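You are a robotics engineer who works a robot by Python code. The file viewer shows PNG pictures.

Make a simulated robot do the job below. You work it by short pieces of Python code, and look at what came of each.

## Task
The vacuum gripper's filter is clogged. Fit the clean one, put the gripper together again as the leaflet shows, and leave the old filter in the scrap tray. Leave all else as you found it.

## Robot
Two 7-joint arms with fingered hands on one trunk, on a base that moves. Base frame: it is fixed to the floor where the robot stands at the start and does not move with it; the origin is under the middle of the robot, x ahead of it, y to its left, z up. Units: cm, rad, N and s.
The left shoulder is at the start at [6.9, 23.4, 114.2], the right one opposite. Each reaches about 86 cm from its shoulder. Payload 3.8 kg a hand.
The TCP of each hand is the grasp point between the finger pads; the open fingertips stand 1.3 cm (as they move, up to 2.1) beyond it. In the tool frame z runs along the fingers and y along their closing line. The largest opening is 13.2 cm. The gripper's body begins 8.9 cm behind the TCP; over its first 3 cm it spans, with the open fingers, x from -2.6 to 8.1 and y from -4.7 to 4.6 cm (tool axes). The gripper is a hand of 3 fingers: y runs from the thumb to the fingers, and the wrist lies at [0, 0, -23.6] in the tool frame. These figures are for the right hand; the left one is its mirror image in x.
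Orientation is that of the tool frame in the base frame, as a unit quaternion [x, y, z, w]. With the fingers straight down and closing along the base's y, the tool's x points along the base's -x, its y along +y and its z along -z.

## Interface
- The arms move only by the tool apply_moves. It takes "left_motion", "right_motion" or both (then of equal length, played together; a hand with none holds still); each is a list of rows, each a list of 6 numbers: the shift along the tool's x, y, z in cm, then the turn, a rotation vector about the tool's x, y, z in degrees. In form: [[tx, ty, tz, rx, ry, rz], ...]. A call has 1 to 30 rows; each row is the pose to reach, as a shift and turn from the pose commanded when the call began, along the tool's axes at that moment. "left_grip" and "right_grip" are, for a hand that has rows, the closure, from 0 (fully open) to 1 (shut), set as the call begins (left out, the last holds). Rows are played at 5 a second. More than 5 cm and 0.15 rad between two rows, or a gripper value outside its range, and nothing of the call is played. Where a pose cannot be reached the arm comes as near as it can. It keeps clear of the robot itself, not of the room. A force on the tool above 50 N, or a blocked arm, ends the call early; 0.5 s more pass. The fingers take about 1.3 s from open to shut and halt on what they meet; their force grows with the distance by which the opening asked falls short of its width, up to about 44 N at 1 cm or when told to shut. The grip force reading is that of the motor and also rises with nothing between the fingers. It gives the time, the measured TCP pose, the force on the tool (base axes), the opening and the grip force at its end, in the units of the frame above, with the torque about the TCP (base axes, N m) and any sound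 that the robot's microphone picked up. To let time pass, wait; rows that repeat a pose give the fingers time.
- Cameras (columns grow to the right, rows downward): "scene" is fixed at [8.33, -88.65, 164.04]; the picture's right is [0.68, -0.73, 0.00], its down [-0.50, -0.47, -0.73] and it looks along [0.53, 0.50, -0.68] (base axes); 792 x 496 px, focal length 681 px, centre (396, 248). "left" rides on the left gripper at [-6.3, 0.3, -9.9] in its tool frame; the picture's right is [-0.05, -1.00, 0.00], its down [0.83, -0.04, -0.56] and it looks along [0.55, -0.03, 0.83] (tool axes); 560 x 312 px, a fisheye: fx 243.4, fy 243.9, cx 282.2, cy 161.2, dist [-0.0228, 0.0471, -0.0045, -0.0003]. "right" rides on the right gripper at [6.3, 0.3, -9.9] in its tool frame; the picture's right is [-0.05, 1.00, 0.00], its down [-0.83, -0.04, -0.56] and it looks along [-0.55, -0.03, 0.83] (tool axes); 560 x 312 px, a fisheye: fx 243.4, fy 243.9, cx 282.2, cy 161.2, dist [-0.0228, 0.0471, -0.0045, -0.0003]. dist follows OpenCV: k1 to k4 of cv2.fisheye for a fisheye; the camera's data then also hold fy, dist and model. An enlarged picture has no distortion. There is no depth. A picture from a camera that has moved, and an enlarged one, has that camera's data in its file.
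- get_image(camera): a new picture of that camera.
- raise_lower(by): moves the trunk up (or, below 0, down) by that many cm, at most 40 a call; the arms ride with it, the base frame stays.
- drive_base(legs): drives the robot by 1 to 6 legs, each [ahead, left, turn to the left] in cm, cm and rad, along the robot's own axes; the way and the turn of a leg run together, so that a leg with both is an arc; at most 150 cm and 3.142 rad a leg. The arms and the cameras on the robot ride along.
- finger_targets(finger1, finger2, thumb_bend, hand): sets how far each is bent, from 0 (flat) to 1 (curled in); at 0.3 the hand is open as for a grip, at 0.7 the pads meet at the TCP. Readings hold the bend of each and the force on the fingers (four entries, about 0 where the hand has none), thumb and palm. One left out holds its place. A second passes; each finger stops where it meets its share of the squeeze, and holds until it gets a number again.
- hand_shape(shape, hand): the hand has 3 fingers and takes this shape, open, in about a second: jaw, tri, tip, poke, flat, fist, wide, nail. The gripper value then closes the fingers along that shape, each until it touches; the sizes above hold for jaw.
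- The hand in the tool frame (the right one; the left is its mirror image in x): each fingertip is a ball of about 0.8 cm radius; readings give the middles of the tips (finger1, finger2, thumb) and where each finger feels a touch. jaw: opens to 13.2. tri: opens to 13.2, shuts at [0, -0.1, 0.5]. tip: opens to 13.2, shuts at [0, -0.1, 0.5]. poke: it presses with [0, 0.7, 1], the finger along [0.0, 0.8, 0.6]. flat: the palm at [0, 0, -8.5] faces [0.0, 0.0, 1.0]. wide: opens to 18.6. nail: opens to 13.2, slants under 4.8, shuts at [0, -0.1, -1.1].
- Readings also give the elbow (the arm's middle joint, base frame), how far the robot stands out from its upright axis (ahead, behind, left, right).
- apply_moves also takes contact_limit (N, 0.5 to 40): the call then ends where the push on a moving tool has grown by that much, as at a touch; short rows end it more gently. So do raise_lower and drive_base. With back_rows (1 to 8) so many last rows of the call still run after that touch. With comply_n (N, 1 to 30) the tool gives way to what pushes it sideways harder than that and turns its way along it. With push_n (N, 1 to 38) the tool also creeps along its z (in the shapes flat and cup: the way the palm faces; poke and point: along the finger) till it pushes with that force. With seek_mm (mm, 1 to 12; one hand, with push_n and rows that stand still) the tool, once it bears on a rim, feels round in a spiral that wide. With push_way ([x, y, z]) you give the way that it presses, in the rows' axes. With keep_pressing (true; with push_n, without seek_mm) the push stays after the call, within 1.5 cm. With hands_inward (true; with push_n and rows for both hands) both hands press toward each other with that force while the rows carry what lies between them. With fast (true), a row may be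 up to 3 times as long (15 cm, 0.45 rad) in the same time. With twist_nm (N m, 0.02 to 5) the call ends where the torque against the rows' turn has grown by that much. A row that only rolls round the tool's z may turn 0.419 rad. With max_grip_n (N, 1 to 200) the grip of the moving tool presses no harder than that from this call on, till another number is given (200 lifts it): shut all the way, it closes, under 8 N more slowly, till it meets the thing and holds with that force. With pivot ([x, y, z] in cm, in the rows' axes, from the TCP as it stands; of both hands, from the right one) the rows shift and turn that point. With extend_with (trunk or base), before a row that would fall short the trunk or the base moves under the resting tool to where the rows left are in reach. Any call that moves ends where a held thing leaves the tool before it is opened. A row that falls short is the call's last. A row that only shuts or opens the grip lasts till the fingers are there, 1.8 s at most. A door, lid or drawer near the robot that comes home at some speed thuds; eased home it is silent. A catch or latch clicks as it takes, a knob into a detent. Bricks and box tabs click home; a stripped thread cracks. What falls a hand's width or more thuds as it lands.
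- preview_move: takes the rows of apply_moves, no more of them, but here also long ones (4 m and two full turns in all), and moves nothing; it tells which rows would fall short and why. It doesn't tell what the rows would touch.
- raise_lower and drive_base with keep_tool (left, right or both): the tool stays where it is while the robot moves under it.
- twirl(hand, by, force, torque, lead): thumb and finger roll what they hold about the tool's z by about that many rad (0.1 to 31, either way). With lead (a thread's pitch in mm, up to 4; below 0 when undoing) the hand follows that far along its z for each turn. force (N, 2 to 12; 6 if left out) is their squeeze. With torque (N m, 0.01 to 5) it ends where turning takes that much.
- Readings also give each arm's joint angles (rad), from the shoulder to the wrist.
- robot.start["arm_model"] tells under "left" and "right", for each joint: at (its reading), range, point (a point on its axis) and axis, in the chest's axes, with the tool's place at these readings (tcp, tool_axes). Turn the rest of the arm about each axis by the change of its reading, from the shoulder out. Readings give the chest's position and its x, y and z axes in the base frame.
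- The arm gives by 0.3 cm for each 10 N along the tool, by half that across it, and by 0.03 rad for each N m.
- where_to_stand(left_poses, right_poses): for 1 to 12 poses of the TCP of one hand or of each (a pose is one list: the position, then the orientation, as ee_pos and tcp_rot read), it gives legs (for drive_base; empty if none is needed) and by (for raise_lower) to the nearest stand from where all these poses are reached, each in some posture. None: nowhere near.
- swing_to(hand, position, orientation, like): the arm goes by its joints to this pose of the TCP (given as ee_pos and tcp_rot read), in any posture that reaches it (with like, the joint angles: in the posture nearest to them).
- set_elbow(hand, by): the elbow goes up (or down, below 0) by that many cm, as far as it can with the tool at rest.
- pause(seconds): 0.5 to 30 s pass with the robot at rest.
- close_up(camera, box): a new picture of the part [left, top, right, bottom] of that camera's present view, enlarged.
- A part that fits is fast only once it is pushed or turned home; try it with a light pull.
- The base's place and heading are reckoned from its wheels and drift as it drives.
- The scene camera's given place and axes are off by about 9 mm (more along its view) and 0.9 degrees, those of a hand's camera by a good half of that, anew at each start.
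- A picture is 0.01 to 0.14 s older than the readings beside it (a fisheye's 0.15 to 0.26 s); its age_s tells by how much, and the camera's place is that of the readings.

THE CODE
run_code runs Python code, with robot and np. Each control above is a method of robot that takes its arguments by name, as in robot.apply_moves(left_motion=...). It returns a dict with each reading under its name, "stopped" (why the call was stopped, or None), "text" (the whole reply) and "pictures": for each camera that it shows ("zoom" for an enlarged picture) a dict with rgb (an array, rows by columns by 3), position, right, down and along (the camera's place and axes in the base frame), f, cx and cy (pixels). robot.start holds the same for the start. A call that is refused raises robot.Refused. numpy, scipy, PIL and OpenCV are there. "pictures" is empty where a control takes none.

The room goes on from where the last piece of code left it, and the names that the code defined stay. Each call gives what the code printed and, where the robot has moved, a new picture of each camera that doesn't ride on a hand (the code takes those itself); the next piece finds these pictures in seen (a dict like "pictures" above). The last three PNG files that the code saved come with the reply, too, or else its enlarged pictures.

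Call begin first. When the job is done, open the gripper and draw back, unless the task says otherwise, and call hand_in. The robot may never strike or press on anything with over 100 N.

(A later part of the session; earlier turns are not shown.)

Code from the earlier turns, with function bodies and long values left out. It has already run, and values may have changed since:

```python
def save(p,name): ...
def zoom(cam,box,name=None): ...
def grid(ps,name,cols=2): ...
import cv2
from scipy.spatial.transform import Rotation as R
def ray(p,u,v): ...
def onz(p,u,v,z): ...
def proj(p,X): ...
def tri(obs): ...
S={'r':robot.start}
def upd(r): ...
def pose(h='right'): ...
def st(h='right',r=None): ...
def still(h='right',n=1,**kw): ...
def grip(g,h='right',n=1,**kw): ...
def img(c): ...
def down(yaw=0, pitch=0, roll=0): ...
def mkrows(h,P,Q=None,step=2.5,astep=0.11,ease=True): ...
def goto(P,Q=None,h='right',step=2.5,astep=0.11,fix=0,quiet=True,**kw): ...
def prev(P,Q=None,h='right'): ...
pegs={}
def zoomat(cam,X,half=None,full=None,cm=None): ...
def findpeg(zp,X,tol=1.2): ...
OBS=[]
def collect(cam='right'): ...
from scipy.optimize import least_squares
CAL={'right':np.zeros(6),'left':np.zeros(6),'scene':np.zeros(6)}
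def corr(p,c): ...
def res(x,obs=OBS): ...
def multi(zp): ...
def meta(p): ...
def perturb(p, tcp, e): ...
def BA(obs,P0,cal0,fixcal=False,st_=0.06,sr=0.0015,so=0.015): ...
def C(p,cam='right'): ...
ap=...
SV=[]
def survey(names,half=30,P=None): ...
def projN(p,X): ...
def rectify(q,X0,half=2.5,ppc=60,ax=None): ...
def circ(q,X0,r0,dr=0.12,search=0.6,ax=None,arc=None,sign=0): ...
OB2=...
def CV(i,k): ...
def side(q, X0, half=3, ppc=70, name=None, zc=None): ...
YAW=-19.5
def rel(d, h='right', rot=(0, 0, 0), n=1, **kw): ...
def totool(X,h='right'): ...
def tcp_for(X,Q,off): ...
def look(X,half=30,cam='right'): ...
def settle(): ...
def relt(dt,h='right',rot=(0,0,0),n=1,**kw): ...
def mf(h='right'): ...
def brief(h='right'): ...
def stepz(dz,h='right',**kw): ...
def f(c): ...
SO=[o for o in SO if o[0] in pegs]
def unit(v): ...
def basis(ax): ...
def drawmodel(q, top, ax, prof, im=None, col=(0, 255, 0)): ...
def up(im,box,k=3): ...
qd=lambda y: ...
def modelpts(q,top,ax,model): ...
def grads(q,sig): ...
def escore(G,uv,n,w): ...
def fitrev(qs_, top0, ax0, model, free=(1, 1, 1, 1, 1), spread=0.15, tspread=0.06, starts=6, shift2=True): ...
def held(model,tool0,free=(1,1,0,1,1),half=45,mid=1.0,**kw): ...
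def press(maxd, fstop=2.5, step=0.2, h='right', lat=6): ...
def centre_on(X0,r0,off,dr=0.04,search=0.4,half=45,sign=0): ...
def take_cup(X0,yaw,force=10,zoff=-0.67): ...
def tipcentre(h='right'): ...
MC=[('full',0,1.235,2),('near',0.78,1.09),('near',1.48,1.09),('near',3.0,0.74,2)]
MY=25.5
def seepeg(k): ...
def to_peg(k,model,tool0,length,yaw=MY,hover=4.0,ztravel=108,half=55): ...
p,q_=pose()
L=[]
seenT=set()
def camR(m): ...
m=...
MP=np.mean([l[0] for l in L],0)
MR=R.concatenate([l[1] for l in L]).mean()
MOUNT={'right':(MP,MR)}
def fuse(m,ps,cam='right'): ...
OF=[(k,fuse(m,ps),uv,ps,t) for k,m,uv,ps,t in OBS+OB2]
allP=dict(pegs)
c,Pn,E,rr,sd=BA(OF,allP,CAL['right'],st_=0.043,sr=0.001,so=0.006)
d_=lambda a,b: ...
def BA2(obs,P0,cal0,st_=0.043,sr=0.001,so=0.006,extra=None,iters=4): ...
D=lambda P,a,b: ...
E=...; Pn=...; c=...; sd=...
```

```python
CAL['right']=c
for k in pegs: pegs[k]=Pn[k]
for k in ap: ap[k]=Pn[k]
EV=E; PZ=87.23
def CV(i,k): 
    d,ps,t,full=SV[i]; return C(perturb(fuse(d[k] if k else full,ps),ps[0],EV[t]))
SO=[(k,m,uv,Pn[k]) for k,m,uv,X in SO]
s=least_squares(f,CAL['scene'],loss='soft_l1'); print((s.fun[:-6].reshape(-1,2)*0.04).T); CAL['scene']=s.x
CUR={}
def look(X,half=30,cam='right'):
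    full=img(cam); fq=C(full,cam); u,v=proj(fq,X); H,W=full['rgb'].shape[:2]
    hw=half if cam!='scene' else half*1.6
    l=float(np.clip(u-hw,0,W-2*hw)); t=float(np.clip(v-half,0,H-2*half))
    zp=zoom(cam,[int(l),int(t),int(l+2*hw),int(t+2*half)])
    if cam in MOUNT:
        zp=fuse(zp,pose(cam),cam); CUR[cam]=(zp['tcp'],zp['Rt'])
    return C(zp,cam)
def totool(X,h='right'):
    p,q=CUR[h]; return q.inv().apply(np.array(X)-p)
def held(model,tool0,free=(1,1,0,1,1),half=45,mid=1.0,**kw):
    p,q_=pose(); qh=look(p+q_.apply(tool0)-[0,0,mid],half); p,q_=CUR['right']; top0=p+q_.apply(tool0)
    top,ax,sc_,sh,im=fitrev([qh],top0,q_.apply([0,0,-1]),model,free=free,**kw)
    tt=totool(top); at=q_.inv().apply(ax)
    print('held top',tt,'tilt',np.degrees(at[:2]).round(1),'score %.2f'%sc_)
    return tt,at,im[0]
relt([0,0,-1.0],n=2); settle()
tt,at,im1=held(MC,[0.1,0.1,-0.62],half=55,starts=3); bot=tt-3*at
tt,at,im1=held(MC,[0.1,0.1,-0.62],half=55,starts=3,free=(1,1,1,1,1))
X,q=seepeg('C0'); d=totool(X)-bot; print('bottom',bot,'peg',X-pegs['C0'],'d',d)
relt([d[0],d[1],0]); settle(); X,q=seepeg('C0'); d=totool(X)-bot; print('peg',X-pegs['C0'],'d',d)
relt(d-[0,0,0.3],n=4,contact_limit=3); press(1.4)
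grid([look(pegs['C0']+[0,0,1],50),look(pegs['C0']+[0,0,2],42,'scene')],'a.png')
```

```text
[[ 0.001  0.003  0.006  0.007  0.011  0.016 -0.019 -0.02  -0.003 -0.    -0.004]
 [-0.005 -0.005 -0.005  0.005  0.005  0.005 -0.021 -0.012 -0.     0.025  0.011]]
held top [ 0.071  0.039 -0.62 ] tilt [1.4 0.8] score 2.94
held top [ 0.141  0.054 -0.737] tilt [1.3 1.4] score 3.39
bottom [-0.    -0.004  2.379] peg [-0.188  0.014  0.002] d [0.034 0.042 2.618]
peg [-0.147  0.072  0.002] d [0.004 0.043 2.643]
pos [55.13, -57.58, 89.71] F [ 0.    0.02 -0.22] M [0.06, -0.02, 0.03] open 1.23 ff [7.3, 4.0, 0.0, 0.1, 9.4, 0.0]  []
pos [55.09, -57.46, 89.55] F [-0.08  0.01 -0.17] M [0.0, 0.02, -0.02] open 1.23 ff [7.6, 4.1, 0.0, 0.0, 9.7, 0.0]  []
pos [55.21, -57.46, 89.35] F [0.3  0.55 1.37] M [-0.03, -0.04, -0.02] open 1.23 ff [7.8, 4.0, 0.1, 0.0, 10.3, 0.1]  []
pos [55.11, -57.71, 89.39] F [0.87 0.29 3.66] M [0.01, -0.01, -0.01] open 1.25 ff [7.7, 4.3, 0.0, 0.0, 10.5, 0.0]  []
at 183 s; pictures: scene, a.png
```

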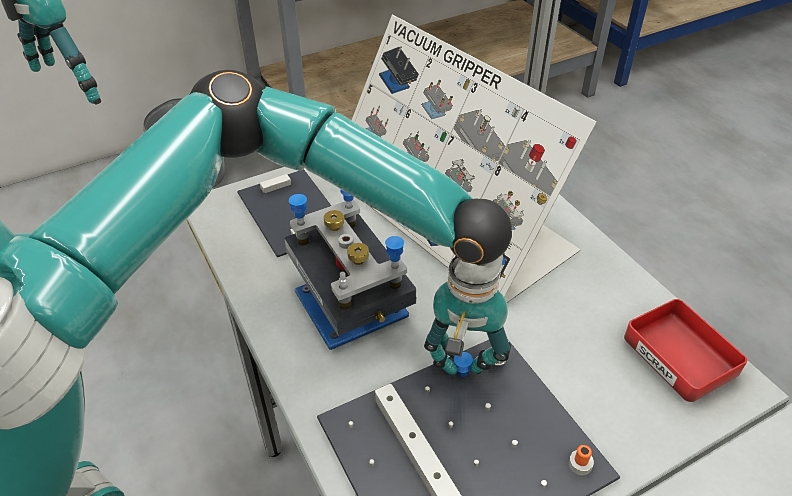

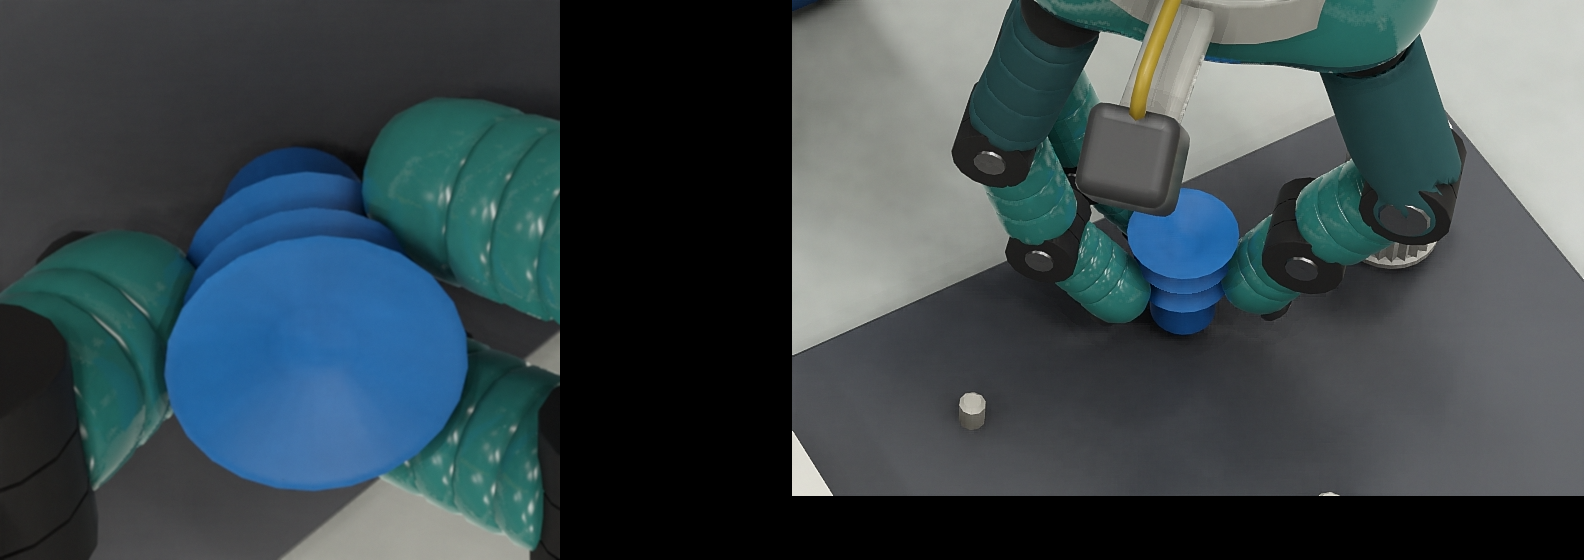

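```python
tt,at,im1=held(MC,[0.1,0.05,-0.7],half=55,starts=3,free=(1,1,1,1,1)); print('bot',tt-3*at)
qs=look(pegs['C0']+[0,0,2],42,'scene')
top,ax,sc_,sh,ims=fitrev([qs],np.r_[pegs['C0'][:2],90.05],[0,0,1],MC,free=(1,1,0,1,1),starts=3); print(top,np.degrees(ax[:2]),sc_,'foot-peg',top-3*ax-pegs['C0'])
im=drawmodel(qs,np.r_[pegs['B0'][:2],PZ],[0,0,1],[(0,0.2),(0.1,0.3),(0.7,0.3)])
u,v=proj(qs,pegs['B0']).astype(int)
q3=look(pegs['C1'],42,'scene')
grid([im1,ims[0],side(q3,pegs['C1'],1.5,130),side(qs,pegs['C0'],1.5,130)],'a.png',4)
```

```text
held top [ 0.178  0.171 -0.805] tilt [2.5 3.4] score 3.46
bot [ 0.047 -0.006  2.187]
[ 55.003 -57.463  90.05 ] [-4.366  0.924] 3.1631578302414964 foot-peg [ 0.038  0.107 -0.169]
at 183 s; pictures: a.png
```

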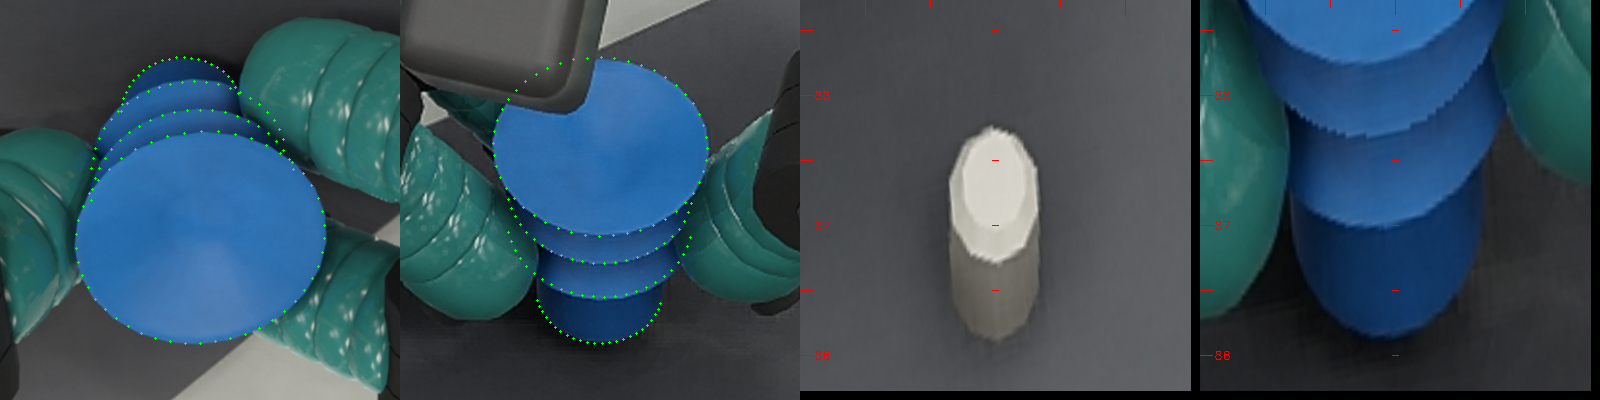

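```python
stepz(0.45); relt([-0.1,-0.05,0]); settle(); brief()
press(1.2,fstop=2.5,step=0.15)
tt,at,im1=held(MC,[0.1,0.05,-0.7],half=55,starts=3,free=(1,1,1,1,1)); print('bot',tt-3*at)
qs=look(pegs['C0']+[0,0,2],42,'scene')
grid([im1,side(qs,pegs['C0'],1.5,130)],'a.png',4)
```

```text
pos [55.03, -57.51, 89.55] F [ 0.38 -0.28  0.08] M [-0.02, 0.01, 0.02] open 1.27 ff [7.7, 4.4, 0.1, 0.0, 10.0, 0.1]  []
pos [55.2, -57.58, 89.59] F [-0.06  0.05 -0.26] M [0.04, -0.03, 0.03] open 1.27 ff [7.7, 4.4, 0.0, 0.0, 10.0, 0.1]  []
pos [55.14, -57.53, 89.24] F [-0.31 -0.32 -0.17] M [-0.04, 0.0, -0.01] open 1.27 ff [7.8, 4.4, 0.1, 0.0, 10.0, 0.0]  []
pos [55.23, -57.51, 89.24] F [ 0.15  0.23 -0.04] M [-0.01, -0.02, 0.01] open 1.27 ff [7.6, 4.5, 0.0, 0.1, 9.9, 0.1]  []
pos [55.11, -57.46, 89.11] F [ 0.29  0.41 -0.27] M [-0.01, -0.01, -0.02] open 1.27 ff [7.6, 4.4, 0.1, 0.0, 10.0, 0.0]  []
pos [55.07, -57.55, 88.83] F [ 1.04 -0.17  0.31] M [-0.01, 0.0, 0.02] open 1.27 ff [7.3, 4.5, 0.0, 0.1, 10.2, 0.0]  []
pos [55.18, -57.63, 88.73] F [ 0.52 -0.1   0.08] M [-0.03, -0.01, 0.0] open 1.27 ff [7.4, 4.5, 0.1, 0.0, 10.0, 0.0]  []
pos [55.19, -57.63, 88.69] F [ 0.57 -0.04  2.25] M [-0.02, 0.02, 0.03] open 1.28 ff [7.7, 4.4, 0.1, 0.0, 10.5, 0.0]  []
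pos [55.26, -57.54, 88.71] F [0.54 0.01 4.33] M [0.04, 0.01, 0.03] open 1.28 ff [7.8, 4.5, 0.1, 0.0, 10.7, 0.0]  []
held top [ 0.129  0.056 -0.794] tilt [1.3 1.3] score 3.55
bot [ 0.063 -0.014  2.204]
at 191 s; pictures: scene, a.png
```

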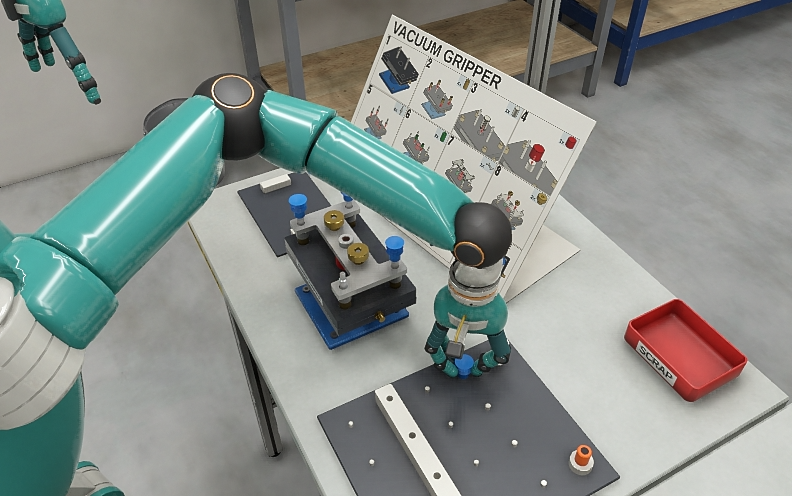

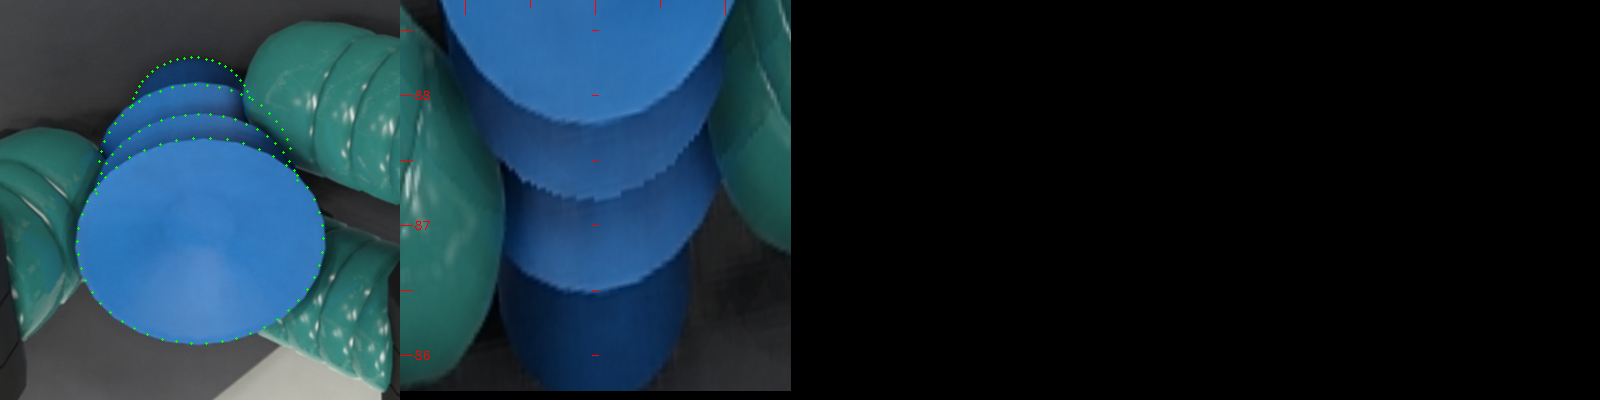

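```python
def release(g=0.68,up=4.5):
    grip(g); settle(); brief()
    r=rel([0,0,up],n=4,contact_limit=4); settle()
def pull_off(n=8,lim=12):
    popped=False
    for i in range(n):
        r=stepz(0.25,contact_limit=lim)
        if 'pop' in r['text']: popped=True; break
        assert not r['stopped']
    r=rel([0,0,1.5],n=4,contact_limit=6); assert not r['stopped']
    rel([0,0,3],n=2); settle(); brief(); return popped
def up_to(z):
    p=pose()[0]
    if p[2]<z-0.3: goto([p[0],p[1],z])
stepz(0.1); release()
X,r_,sc_,im0=circ(look(np.r_[pegs['C0'][:2],89.5],45),np.r_[pegs['C0'][:2],89.5],1.235,0.05,0.3); print(X-pegs['C0'],r_)
up_to(108); goto([55.6,-46,108],down(YAW)); grip(0.65)
im=take_cup(ap['cupFR'],YAW); print(pull_off())
tt,at,im1=held(MC,[0.1,0.05,-0.7],half=55,starts=3,free=(1,1,1,1,1))
grid([im0,im,im1],'a.png',3)
```

```text
pos [55.25, -57.53, 88.73] F [ 0.77 -0.37  2.86] M [-0.01, 0.0, 0.01] open 1.29 ff [7.7, 4.5, 0.0, 0.0, 10.6, 0.1]  []
pos [55.1, -57.48, 88.59] F [-0.27 -0.11 -0.02] M [-0.01, -0.01, -0.01] open 4.19 ff [0.0, 0.0, 0.0, 0.1, 0.0, 0.0]  []
[-0.241 -0.009  2.272] 1.2444421840674331
seen [ 55.62  -44.853 102.884] r 1.250 score 4.53 to go [-0.113 -0.104  4.483]
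seen [ 55.725 -44.857 102.884] r 1.255 score 4.47 to go [0.047 0.001 0.538]
pos [55.68, -44.93, 102.18] F [ 0.03 -0.17 -0.29] M [-0.04, -0.01, 0.02] open 1.25 ff [4.3, 2.6, 0.0, 0.0, 7.3, 0.0]  []
[[1.21, 1.56, 0.6], [-1.18, 1.51, 0.5], [0.0, -1.55, 0.41]] [[0.68, 1.09, 0.59], [-0.77, 1.01, 0.46], [0.19, -0.86, 0.37]]
pos [55.66, -44.98, 102.44] F [-0.32  0.    0.04] M [0.0, -0.03, 0.0] open 1.25 ff [4.4, 2.5, 0.1, 0.0, 7.1, 0.1]  []
pos [55.72, -44.87, 102.55] F [ 0.   -0.14 -3.43] M [-0.02, 0.0, 0.03] open 1.31 ff [5.8, 3.7, 0.0, 0.0, 9.4, 0.0]  []
pos [55.72, -44.88, 102.59] F [-0.8   0.51 -7.19] M [0.04, -0.02, -0.03] open 1.32 ff [6.1, 3.7, 0.0, 0.1, 8.8, 0.0]  []
pos [55.57, -44.84, 103.14] F [-0.39  0.19  0.04] M [0.01, 0.0, 0.0] open 1.41 ff [4.4, 3.3, 0.0, 0.1, 6.3, 0.1]  ['heard: pop']
pos [55.73, -44.85, 107.79] F [-0.25  0.16 -0.18] M [0.03, -0.03, -0.01] open 1.36 ff [4.4, 3.2, 0.0, 0.0, 6.2, 0.1]  []
True
held top [ 0.064  0.259 -0.794] tilt [1.6 2.1] score 4.36
at 215 s; pictures: scene, a.png
```

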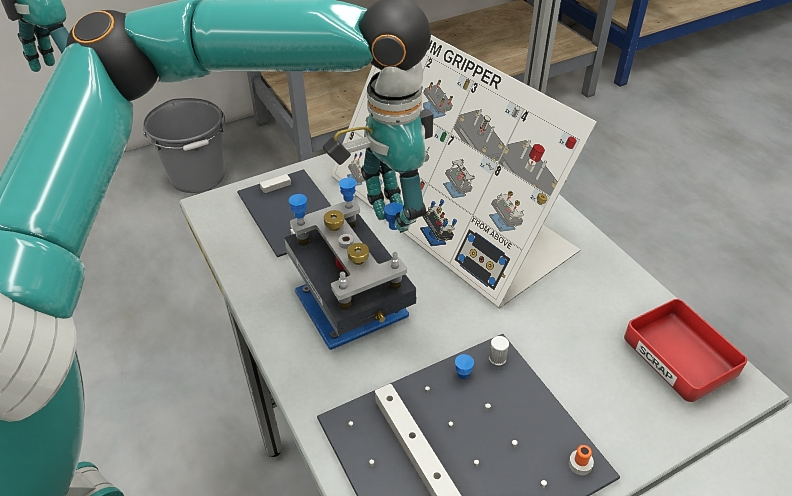

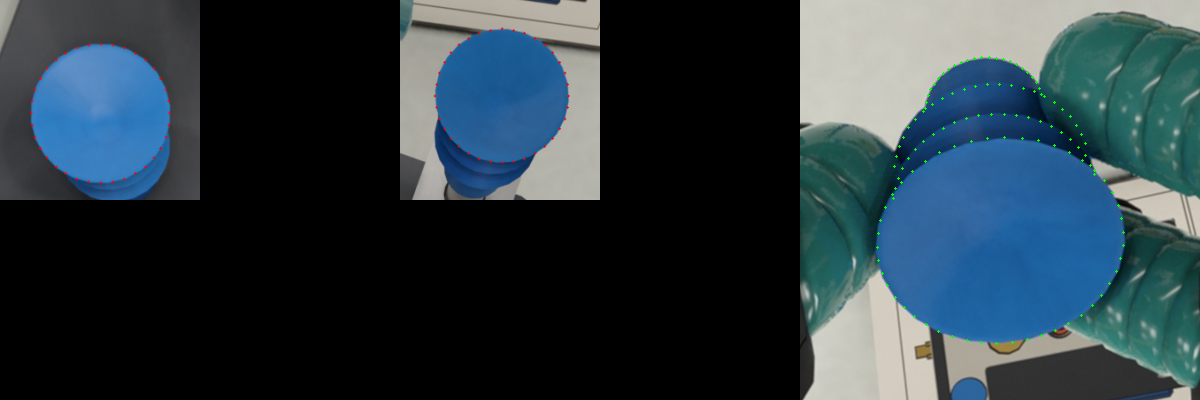

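```python
MC=[('full',0,1.245,2),('near',0.78,1.09),('near',1.48,1.09),('near',3.0,0.745,2)]
FREE=[k for k in pegs if k!='C0']
def rawlook(X,half,full,cam='right'):
    u,v=proj(C(full,cam),X); H,W=full['rgb'].shape[:2]
    l=float(np.clip(u-half,0,W-2*half)); t=float(np.clip(v-half,0,H-2*half))
    return fuse(zoom(cam,[int(l),int(t),int(l+2*half),int(t+2*half)]),pose(cam),cam)
def pnp(obs,cam='right'):
    # obs: (fused raw picture, uv, X). Gives the tool's pose in the map's frame.
    m0=obs[0][0]
    def f(e): return np.concatenate([(proj(C(perturb(m,m0['tcp'],e),cam),X)-uv)/m['f']*np.linalg.norm(X-m['position'])/0.01 for m,uv,X in obs]+[e/np.array([.15,.15,.06,.001,.001,.002])])
    s=least_squares(f,np.zeros(6),loss='soft_l1',f_scale=2,x_scale=[.1,.1,.1,.003,.003,.003]); e=s.x
    CUR[cam]=(m0['tcp']+e[:3],R.from_rotvec(e[3:])*m0['Rt'])
    print('pnp n=%d'%len(obs),'shift',e[:3],'rot',np.degrees(e[3:]),'res %.3f'%(s.fun[:-6].std()*0.01)); return e
def fix_mat(first=None,nmax=6):
    full=img('right'); fq=C(full); obs=[]; p=pose()[0]
    for k in sorted(FREE,key=lambda k:np.linalg.norm(pegs[k]-p)):
        u,v=proj(fq,pegs[k])
        if not(90<u<470 and 14<v<150): continue
        m=rawlook(pegs[k],26,full); uv=findpeg(C(m),pegs[k],0.5)
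        if uv is not None: obs.append((m,uv,pegs[k]))
        if len(obs)>=nmax: break
    return pnp(obs)
def hover_peg(k,model,tool0,length,yaw=MY,hover=3.0,ztravel=108,half=55,free=(1,1,1,1,1)):
    Q=down(yaw); X0=pegs[k]
    up_to(ztravel); goto([X0[0],X0[1],ztravel],Q)
    goto(tcp_for(X0,Q,[0,0,tool0[2]+length+hover]),Q); settle()
    tt,at,im1=held(model,tool0,half=half,starts=3,free=free); bot=tt-length*at
    for it in range(3):
        fix_mat(); d=totool(X0)-bot; print('bottom',bot,'d',d)
        if np.hypot(*d[:2])<0.06 or it==2: break
        relt([d[0],d[1],0]); settle()
    return d,bot,im1
d,bot,im1=hover_peg('C1',MC,[0.06,0.25,-0.7],3.0)
relt(d-[0,0,0.3],n=4,contact_limit=3); press(1.4)
grid([im1,look(pegs['C1']+[0,0,2],42,'scene')],'a.png')
```

```text
held top [ 0.001  0.195 -0.718] tilt [1.2 0.7] score 3.34
pnp n=3 shift [ 0.181  0.02  -0.053] rot [-0.009 -0.004  0.084] res 0.003
bottom [-0.061  0.157  2.281] d [ 0.005 -0.338  3.029]
pnp n=3 shift [0.134 0.034 0.012] rot [-0.005  0.001  0.067] res 0.005
bottom [-0.061  0.157  2.281] d [0.04  0.038 3.012]
pos [52.84, -63.39, 89.64] F [-0.09 -0.17  0.34] M [0.0, 0.0, 0.0] open 1.35 ff [5.0, 3.5, 0.0, 0.0, 6.7, 0.0]  []
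pos [52.94, -63.46, 89.54] F [-0.01 -0.08  0.06] M [-0.02, -0.01, 0.01] open 1.35 ff [5.0, 3.4, 0.0, 0.0, 6.9, 0.0]  []
pos [53.12, -63.25, 89.29] F [-0.13 -0.37  0.74] M [0.03, 0.0, -0.01] open 1.35 ff [5.1, 3.6, 0.0, 0.0, 7.1, 0.0]  []
pos [52.98, -63.35, 89.09] F [ 0.89 -0.12  0.92] M [0.0, 0.0, -0.01] open 1.36 ff [4.6, 4.0, 0.1, 0.0, 7.3, 0.0]  []
pos [53.04, -63.44, 88.98] F [ 0.81 -0.2   0.49] M [0.0, -0.02, -0.03] open 1.35 ff [4.9, 3.5, 0.1, 0.0, 7.2, 0.1]  []
pos [53.15, -63.41, 88.69] F [0.95 0.04 1.69] M [0.01, -0.03, -0.04] open 1.34 ff [5.4, 4.2, 0.1, 0.1, 8.5, 0.0]  []
pos [53.12, -63.28, 88.67] F [ 0.96 -0.14  5.19] M [0.03, 0.0, -0.01] open 1.41 ff [6.3, 4.7, 0.1, 0.1, 10.1, 0.0]  []
at 230 s; pictures: scene, a.png
```

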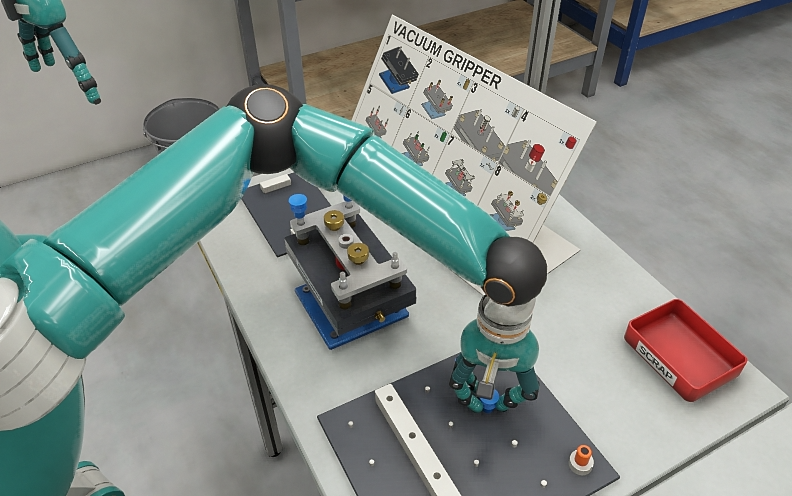

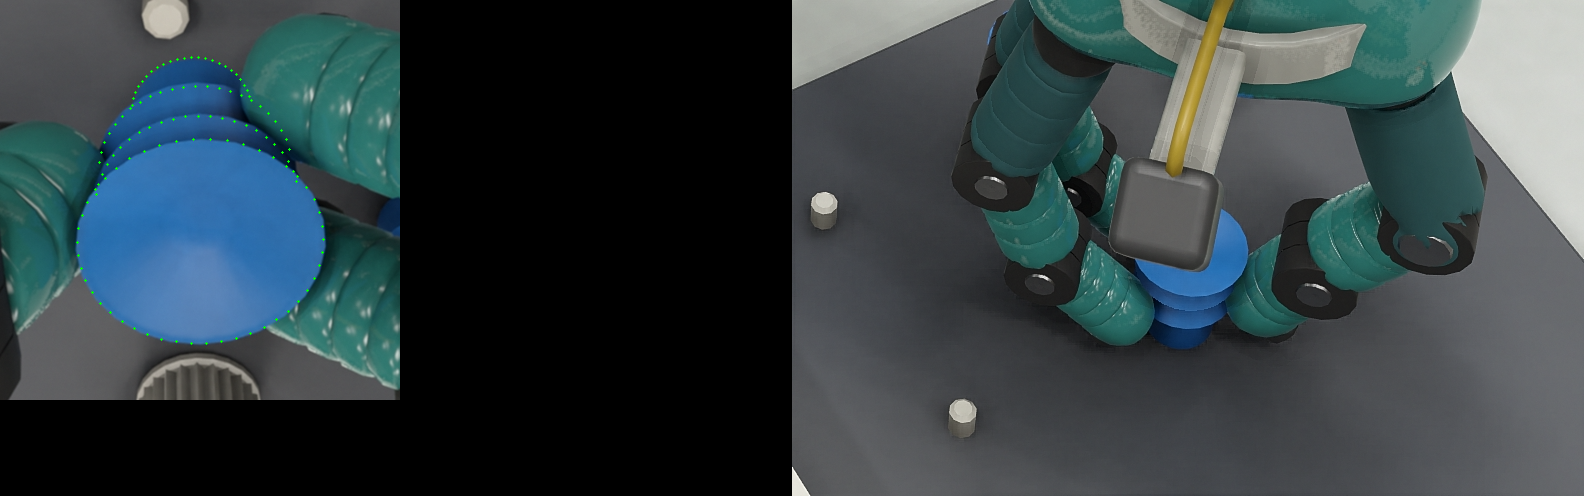

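```python
def insert(d,depth,fstop=2.5,tries=5,slack=0.3,step=0.2):
    # d: tool-frame move that brings the foot onto the rim; depth: how far it has to go in
    z0=(CUR['right'][0]+CUR['right'][1].apply(d))[2]
    r=relt(d-[0,0,0.3],n=4,contact_limit=3)
    offs=[(-.1,0),(.1,.1),(0,-.2),(.1,.1),(-.1,0)]
    for t in range(tries):
        hit=press(depth+0.9,fstop,step); z=pose()[0][2]; print('went in %.2f of %.2f'%(z0-z,depth))
        if hit and z0-z>depth-slack: return True
        if not hit: return False
        F=pose()[1].inv().apply(mf()); stepz(z0+0.25-z+0.1)
        o=unit(F[:2])*0.1 if np.hypot(*F[:2])>0.6 and t<2 else offs[t]
        print('retry with',o); relt([o[0],o[1],0])
    return False
def move_cup(name,k):
    up_to(108); goto([*ap[name][:2],108],down(YAW)); grip(0.65)
    im=take_cup(ap[name],YAW); print('popped',pull_off())
    d,bot,im1=hover_peg(k,MC,[0.06,0.2,-0.7],3.0)
    ok=insert(d+[-0.04,0,0],0.75); print('ok',ok); return ok,im1
stepz(0.12); release(); FREE.remove('C1')
ok,im1=move_cup('cupNL','C2')
grid([im1,look(pegs['C2']+[0,0,2],42,'scene')],'a.png')
```

```text
pos [53.13, -63.28, 88.7] F [0.82 0.27 2.96] M [0.04, 0.02, -0.02] open 1.36 ff [6.4, 4.6, 0.0, 0.0, 9.6, 0.0]  []
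pos [53.06, -63.28, 88.51] F [ 0.23  0.1  -0.45] M [-0.03, 0.0, -0.01] open 4.04 ff [0.1, 0.1, 0.0, 0.0, 0.0, 0.1]  []
seen [ 53.121 -29.12  102.909] r 1.249 score 4.28 to go [ 0.036 -0.063  4.523]
seen [ 53.066 -29.193 102.909] r 1.255 score 4.10 to go [ 0.003 -0.006  0.669]
pos [53.09, -29.35, 102.26] F [-0.16  0.04  0.12] M [0.03, 0.02, -0.01] open 1.23 ff [4.3, 2.9, 0.1, 0.0, 7.2, 0.0]  []
[[1.19, 1.52, 0.6], [-1.15, 1.59, 0.49], [-0.01, -1.55, 0.44]] [[0.74, 1.09, 0.67], [-0.67, 1.05, 0.55], [-0.02, -0.79, 0.41]]
pos [53.08, -29.37, 102.38] F [0.   0.09 0.04] M [0.01, 0.0, -0.01] open 1.23 ff [4.3, 3.0, 0.0, 0.0, 7.2, 0.0]  []
pos [53.03, -29.21, 102.64] F [-0.06  0.32 -0.59] M [0.0, -0.03, 0.0] open 1.23 ff [4.3, 2.9, 0.0, 0.0, 7.3, 0.1]  []
pos [53.13, -29.28, 102.66] F [-0.18 -0.5  -6.09] M [-0.02, -0.01, 0.0] open 1.17 ff [5.3, 3.7, 0.0, 0.1, 9.0, 0.0]  []
pos [53.09, -29.05, 103.3] F [-0.38  0.28  0.02] M [-0.01, 0.01, -0.01] open 1.22 ff [5.3, 3.7, 0.0, 0.0, 8.1, 0.1]  ['heard: pop']
pos [53.11, -29.17, 107.58] F [-0.13  0.14 -0.19] M [-0.01, -0.01, -0.04] open 1.22 ff [5.4, 3.9, 0.0, 0.1, 8.0, 0.0]  []
popped True
held top [-0.091  0.305 -0.662] tilt [1.6 1.6] score 3.22
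pnp n=3 shift [ 0.151 -0.066 -0.122] rot [-0.001  0.003  0.038] res 0.010
bottom [-0.177  0.221  2.335] d [ 0.34  -0.384  2.927]
pnp n=3 shift [ 0.136  0.01  -0.076] rot [0.007 0.006 0.03 ] res 0.012
bottom [-0.177  0.221  2.335] d [ 0.032 -0.015  2.94 ]
pos [50.85, -69.18, 89.66] F [-0.14  0.1  -0.1 ] M [-0.02, -0.02, 0.01] open 1.25 ff [5.9, 3.9, 0.0, 0.0, 8.0, 0.1]  []
pos [50.92, -69.19, 89.41] F [-0.15 -0.22 -0.06] M [-0.02, 0.0, 0.04] open 1.25 ff [6.7, 4.6, 0.1, 0.1, 9.4, 0.0]  []
pos [51.0, -69.13, 89.18] F [ 0.57 -0.22  0.35] M [0.03, -0.01, 0.01] open 1.25 ff [6.4, 4.7, 0.0, 0.0, 9.6, 0.1]  []
pos [50.94, -69.11, 89.04] F [1.13 0.22 1.19] M [0.01, -0.01, 0.0] open 1.25 ff [5.9, 5.0, 0.0, 0.0, 9.8, 0.0]  []
pos [50.92, -69.15, 88.79] F [1.93 0.17 0.99] M [0.01, -0.08, 0.0] open 1.25 ff [6.1, 5.4, 0.1, 0.0, 9.8, 0.0]  []
pos [50.91, -69.13, 88.74] F [ 1.87 -0.32  2.23] M [-0.03, -0.01, 0.0] open 1.3 ff [5.8, 5.7, 0.1, 0.1, 11.3, 0.1]  []
pos [50.85, -69.12, 88.7] F [ 1.48 -0.68  6.03] M [0.04, 0.02, -0.01] open 1.37 ff [6.3, 5.8, 0.0, 0.0, 11.5, 0.0]  []
went in 0.86 of 0.75
ok True
at 271 s; pictures: scene, a.png
```

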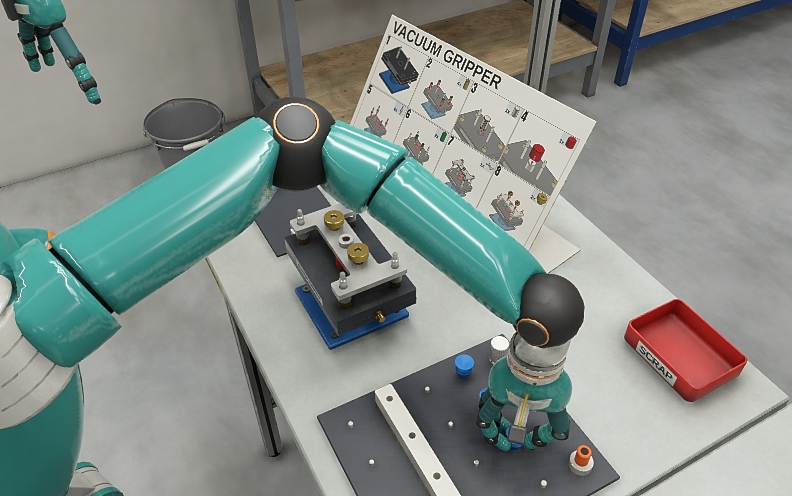

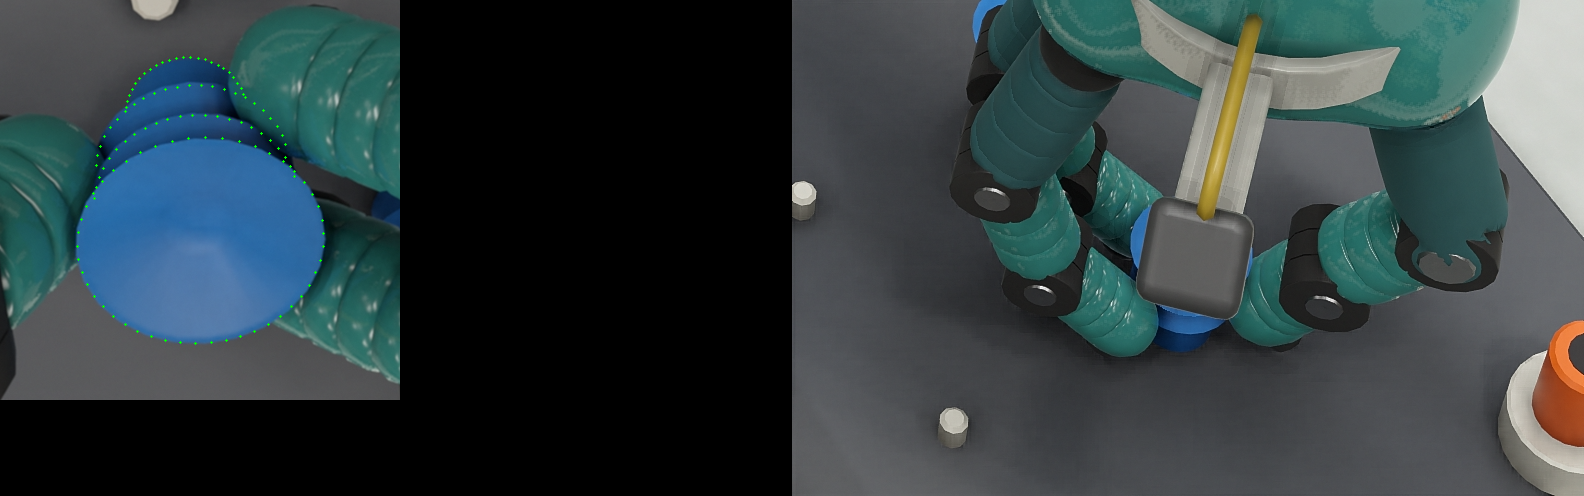

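```python
stepz(0.12); release(); FREE.remove('C2')
def scan_dims(views,kind,dzs,rs):
    Gs=[(q,X,grads(q,1.2)) for q,X in views]; best=None
    for dz in dzs:
        for r_ in rs:
            s_=np.mean([escore(G,*modelpts(q,X,np.array([0,0,1.]),[(kind,dz,r_)])) for q,X,G in Gs])
            if best is None or s_>best[0]: best=(s_,dz,r_)
    return np.round(best,3)
vs=[(CV(i,k),ap[k]) for i in (0,1,3) for k in ('cupFL','cupFR','cupNR','cupNL') if not(i==3 and k in('cupNL','cupFL'))]
print(scan_dims(vs,'full',[0],np.arange(1.22,1.27,0.005)))
b1=scan_dims(vs,'near',np.arange(0.6,0.95,0.02),np.arange(1.04,1.14,0.01)); b2=scan_dims(vs,'near',np.arange(1.3,1.65,0.02),np.arange(1.04,1.14,0.01)); b3=scan_dims(vs,'near',np.arange(2.7,3.2,0.02),np.arange(0.68,0.8,0.01)); print(b1,b2,b3)
MC=[('full',0,1.245,2),('near',b1[1],b1[2]),('near',b2[1],b2[2]),('near',b3[1],b3[2],2)]
ok,im1=move_cup('cupFL','C3')
grid([im1,look(pegs['C3']+[0,0,2],42,'scene')],'a.png')
```

```text
pos [50.83, -69.1, 88.74] F [ 1.99 -1.56  3.54] M [-0.02, -0.04, 0.02] open 1.37 ff [6.1, 5.8, 0.0, 0.0, 11.7, 0.0]  []
pos [50.83, -69.1, 88.75] F [ 0.1   0.69 -0.13] M [0.04, 0.02, 0.01] open 4.28 ff [0.0, 0.0, 0.0, 0.0, 0.1, 0.1]  []
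[4.3   0.    1.245]
[2.901 0.74  1.12 ] [3.774 1.46  1.11 ] [4.499 2.84  0.74 ]
seen [ 60.363 -31.713 102.899] r 1.246 score 4.16 to go [-0.13   0.04   4.445]
seen [ 60.268 -31.608 102.899] r 1.248 score 4.24 to go [-0.119  0.053  0.64 ]
pos [60.2, -31.81, 102.25] F [ 0.05 -0.06 -0.13] M [0.0, 0.03, -0.06] open 1.41 ff [4.1, 3.1, 0.0, 0.1, 7.6, 0.0]  []
[[1.2, 1.62, 0.55], [-1.17, 1.49, 0.47], [0.06, -1.51, 0.32]] [[0.66, 1.21, 0.52], [-0.64, 1.06, 0.47], [0.14, -0.81, 0.37]]
pos [60.34, -31.73, 102.53] F [-0.38 -0.91 -0.98] M [-0.05, 0.03, 0.01] open 1.34 ff [5.2, 3.8, 0.0, 0.0, 9.7, 0.0]  []
pos [60.39, -31.83, 102.69] F [-0.21 -0.77 -4.1 ] M [0.01, 0.04, 0.0] open 1.34 ff [5.5, 3.8, 0.0, 0.0, 9.5, 0.0]  []
pos [60.43, -31.8, 103.18] F [-0.25 -0.94  0.05] M [0.01, 0.02, -0.01] open 1.39 ff [6.0, 4.6, 0.0, 0.0, 9.7, 0.1]  ['heard: pop']
pos [60.16, -31.67, 107.46] F [-0.22 -0.04 -0.29] M [-0.01, 0.0, -0.02] open 1.39 ff [6.2, 4.7, 0.1, 0.0, 9.4, 0.0]  []
popped True
held top [-0.04   0.367 -0.627] tilt [-1.4  2.3] score 3.46
pnp n=3 shift [ 0.129 -0.01  -0.03 ] rot [0.014 0.005 0.126] res 0.013
bottom [0.032 0.247 2.37 ] d [-0.018 -0.384  2.719]
pnp n=3 shift [ 0.168 -0.075 -0.007] rot [-0.005  0.002  0.046] res 0.006
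bottom [0.032 0.247 2.37 ] d [ 0.077 -0.01   2.744]
pnp n=3 shift [ 0.25   0.072 -0.011] rot [-0.005 -0.003  0.031] res 0.002
bottom [0.032 0.247 2.37 ] d [-0.012  0.028  2.857]
pos [48.87, -74.84, 89.73] F [0.01 0.59 0.07] M [-0.01, -0.02, -0.02] open 1.35 ff [6.1, 5.1, 0.0, 0.1, 9.3, 0.0]  []
pos [48.99, -74.65, 89.65] F [-0.25 -0.06 -0.24] M [-0.01, 0.01, 0.01] open 1.35 ff [6.2, 5.1, 0.0, 0.0, 9.3, 0.0]  []
pos [48.92, -74.9, 89.36] F [-0.5   0.41  0.7 ] M [-0.01, 0.02, -0.02] open 1.35 ff [6.3, 5.2, 0.0, 0.1, 9.4, 0.1]  []
pos [48.97, -74.65, 89.35] F [-0.81  0.71  3.14] M [0.08, 0.07, 0.03] open 1.35 ff [7.1, 5.3, 0.0, 0.0, 9.3, 0.0]  []
went in 0.25 of 0.75
pos [49.11, -74.65, 89.68] F [ 0.2  -0.04 -0.06] M [0.01, 0.02, 0.0] open 1.35 ff [6.8, 5.2, 0.0, 0.0, 9.7, 0.1]  []
retry with [0.04  0.092]
pos [48.87, -74.6, 89.56] F [-0.1   0.19 -0.01] M [0.04, 0.01, -0.02] open 1.35 ff [6.7, 5.3, 0.0, 0.0, 9.7, 0.1]  []
pos [48.96, -74.68, 89.31] F [-0.23 -0.14  0.05] M [0.02, -0.01, 0.02] open 1.35 ff [6.8, 5.2, 0.0, 0.0, 9.8, 0.0]  []
pos [48.92, -74.65, 89.25] F [0.34 0.03 1.74] M [-0.01, -0.02, 0.0] open 1.35 ff [6.6, 5.2, 0.1, 0.1, 10.3, 0.1]  []
pos [48.88, -74.58, 88.97] F [ 0.55 -0.65  0.33] M [0.0, 0.01, -0.01] open 1.33 ff [5.4, 5.2, 0.0, 0.0, 9.0, 0.0]  []
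pos [48.99, -74.62, 88.74] F [ 0.14 -0.33  0.67] M [0.0, -0.02, 0.03] open 1.32 ff [5.6, 5.2, 0.1, 0.1, 9.1, 0.1]  []
pos [49.03, -74.61, 88.7] F [-0.28 -1.26  3.55] M [0.03, 0.02, 0.01] open 1.32 ff [6.2, 4.8, 0.0, 0.0, 9.7, 0.0]  []
went in 0.90 of 0.75
ok True
at 317 s; pictures: scene, a.png
```

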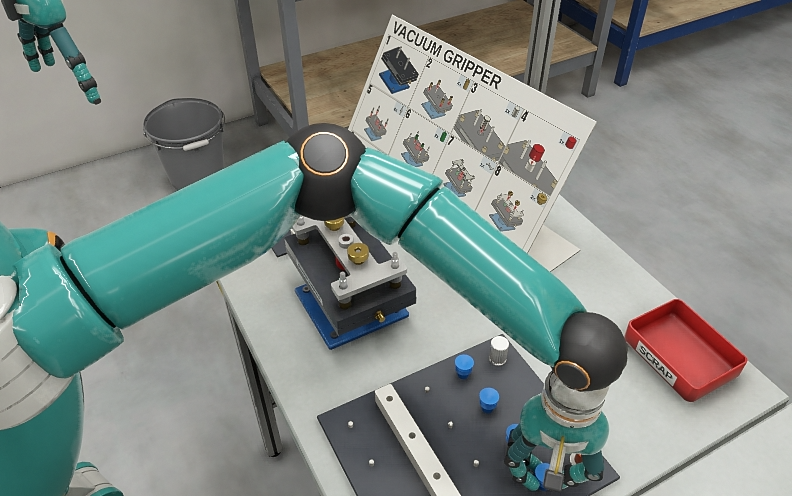

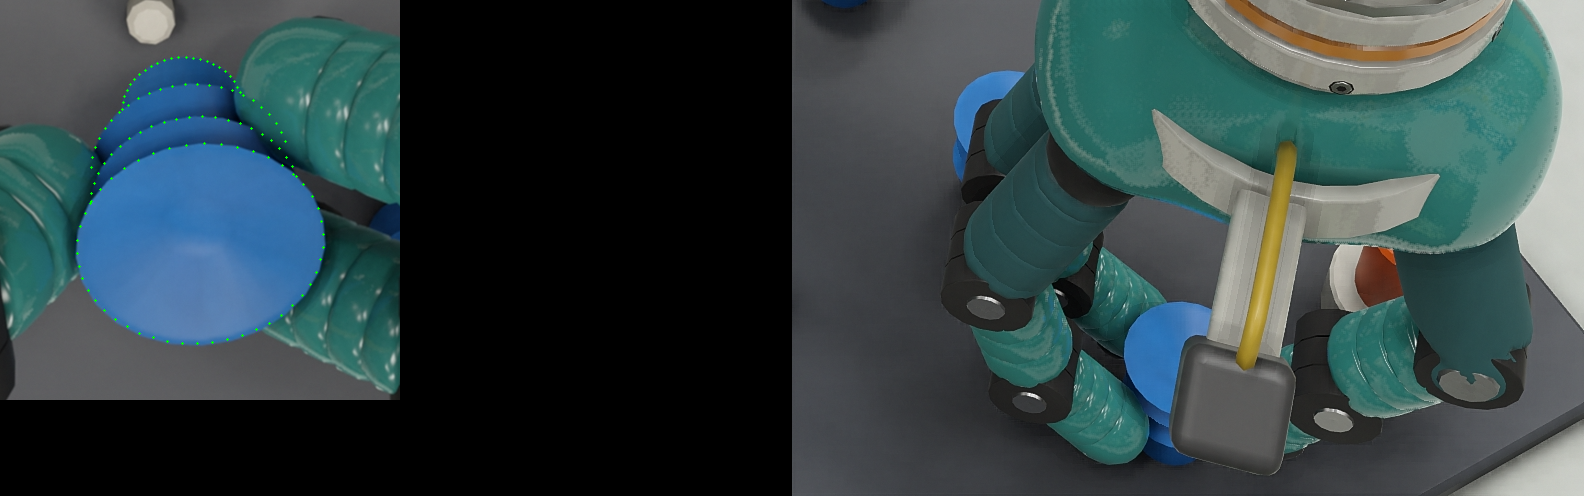

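```python
stepz(0.12); release(); FREE.remove('C3'); up_to(108)
goto([52,-38,108],down(YAW)); grip(0.0)
for k in ('NL','FL','FR','NR'): ap['stem'+k]=np.r_[ap['cup'+k][:2],100.9]; ap['hole'+k]=np.r_[ap['cup'+k][:2],98.45]
ap['boss']=np.r_[ap['sens'][:2],99.45]
names=['stemNL','stemFL','stemFR','stemNR','boss','nutL','nutR']
goto([52,-36.2,107],down(YAW)); e1=survey(names,28)
goto([48,-34.8,103],down(YAW,-30)); e2=survey(names,28)
ims=[cv2.resize(d[k]['rgb'],(280,280),interpolation=cv2.INTER_AREA) for d in (e1,e2) for k in names]
grid(ims,'a.png',7); grid([SV[-2][3],SV[-1][3]],'b.png')
q=look([54.4,-37,97],110); save(q,'c.png')
```

```text
pos [49.02, -74.62, 88.71] F [-0.51 -0.85  2.81] M [0.03, 0.0, -0.03] open 1.32 ff [6.2, 5.0, 0.0, 0.0, 9.5, 0.0]  []
pos [48.89, -74.67, 88.63] F [0.11 0.16 0.06] M [-0.02, -0.03, 0.0] open 4.11 ff [0.1, 0.0, 0.0, 0.1, 0.1, 0.0]  []
OFF by 0.5329165037789695 []
OFF by 2.901275581533061 ['right hand out of reach, approached as far as the arm can: row 3 (row 3: joint 1, 2, 3 at its end (1 is at the shoulder); short by 0.5 cm and 0.035 rad)']
at 333 s; pictures: scene, a.png, b.png, c.png
```

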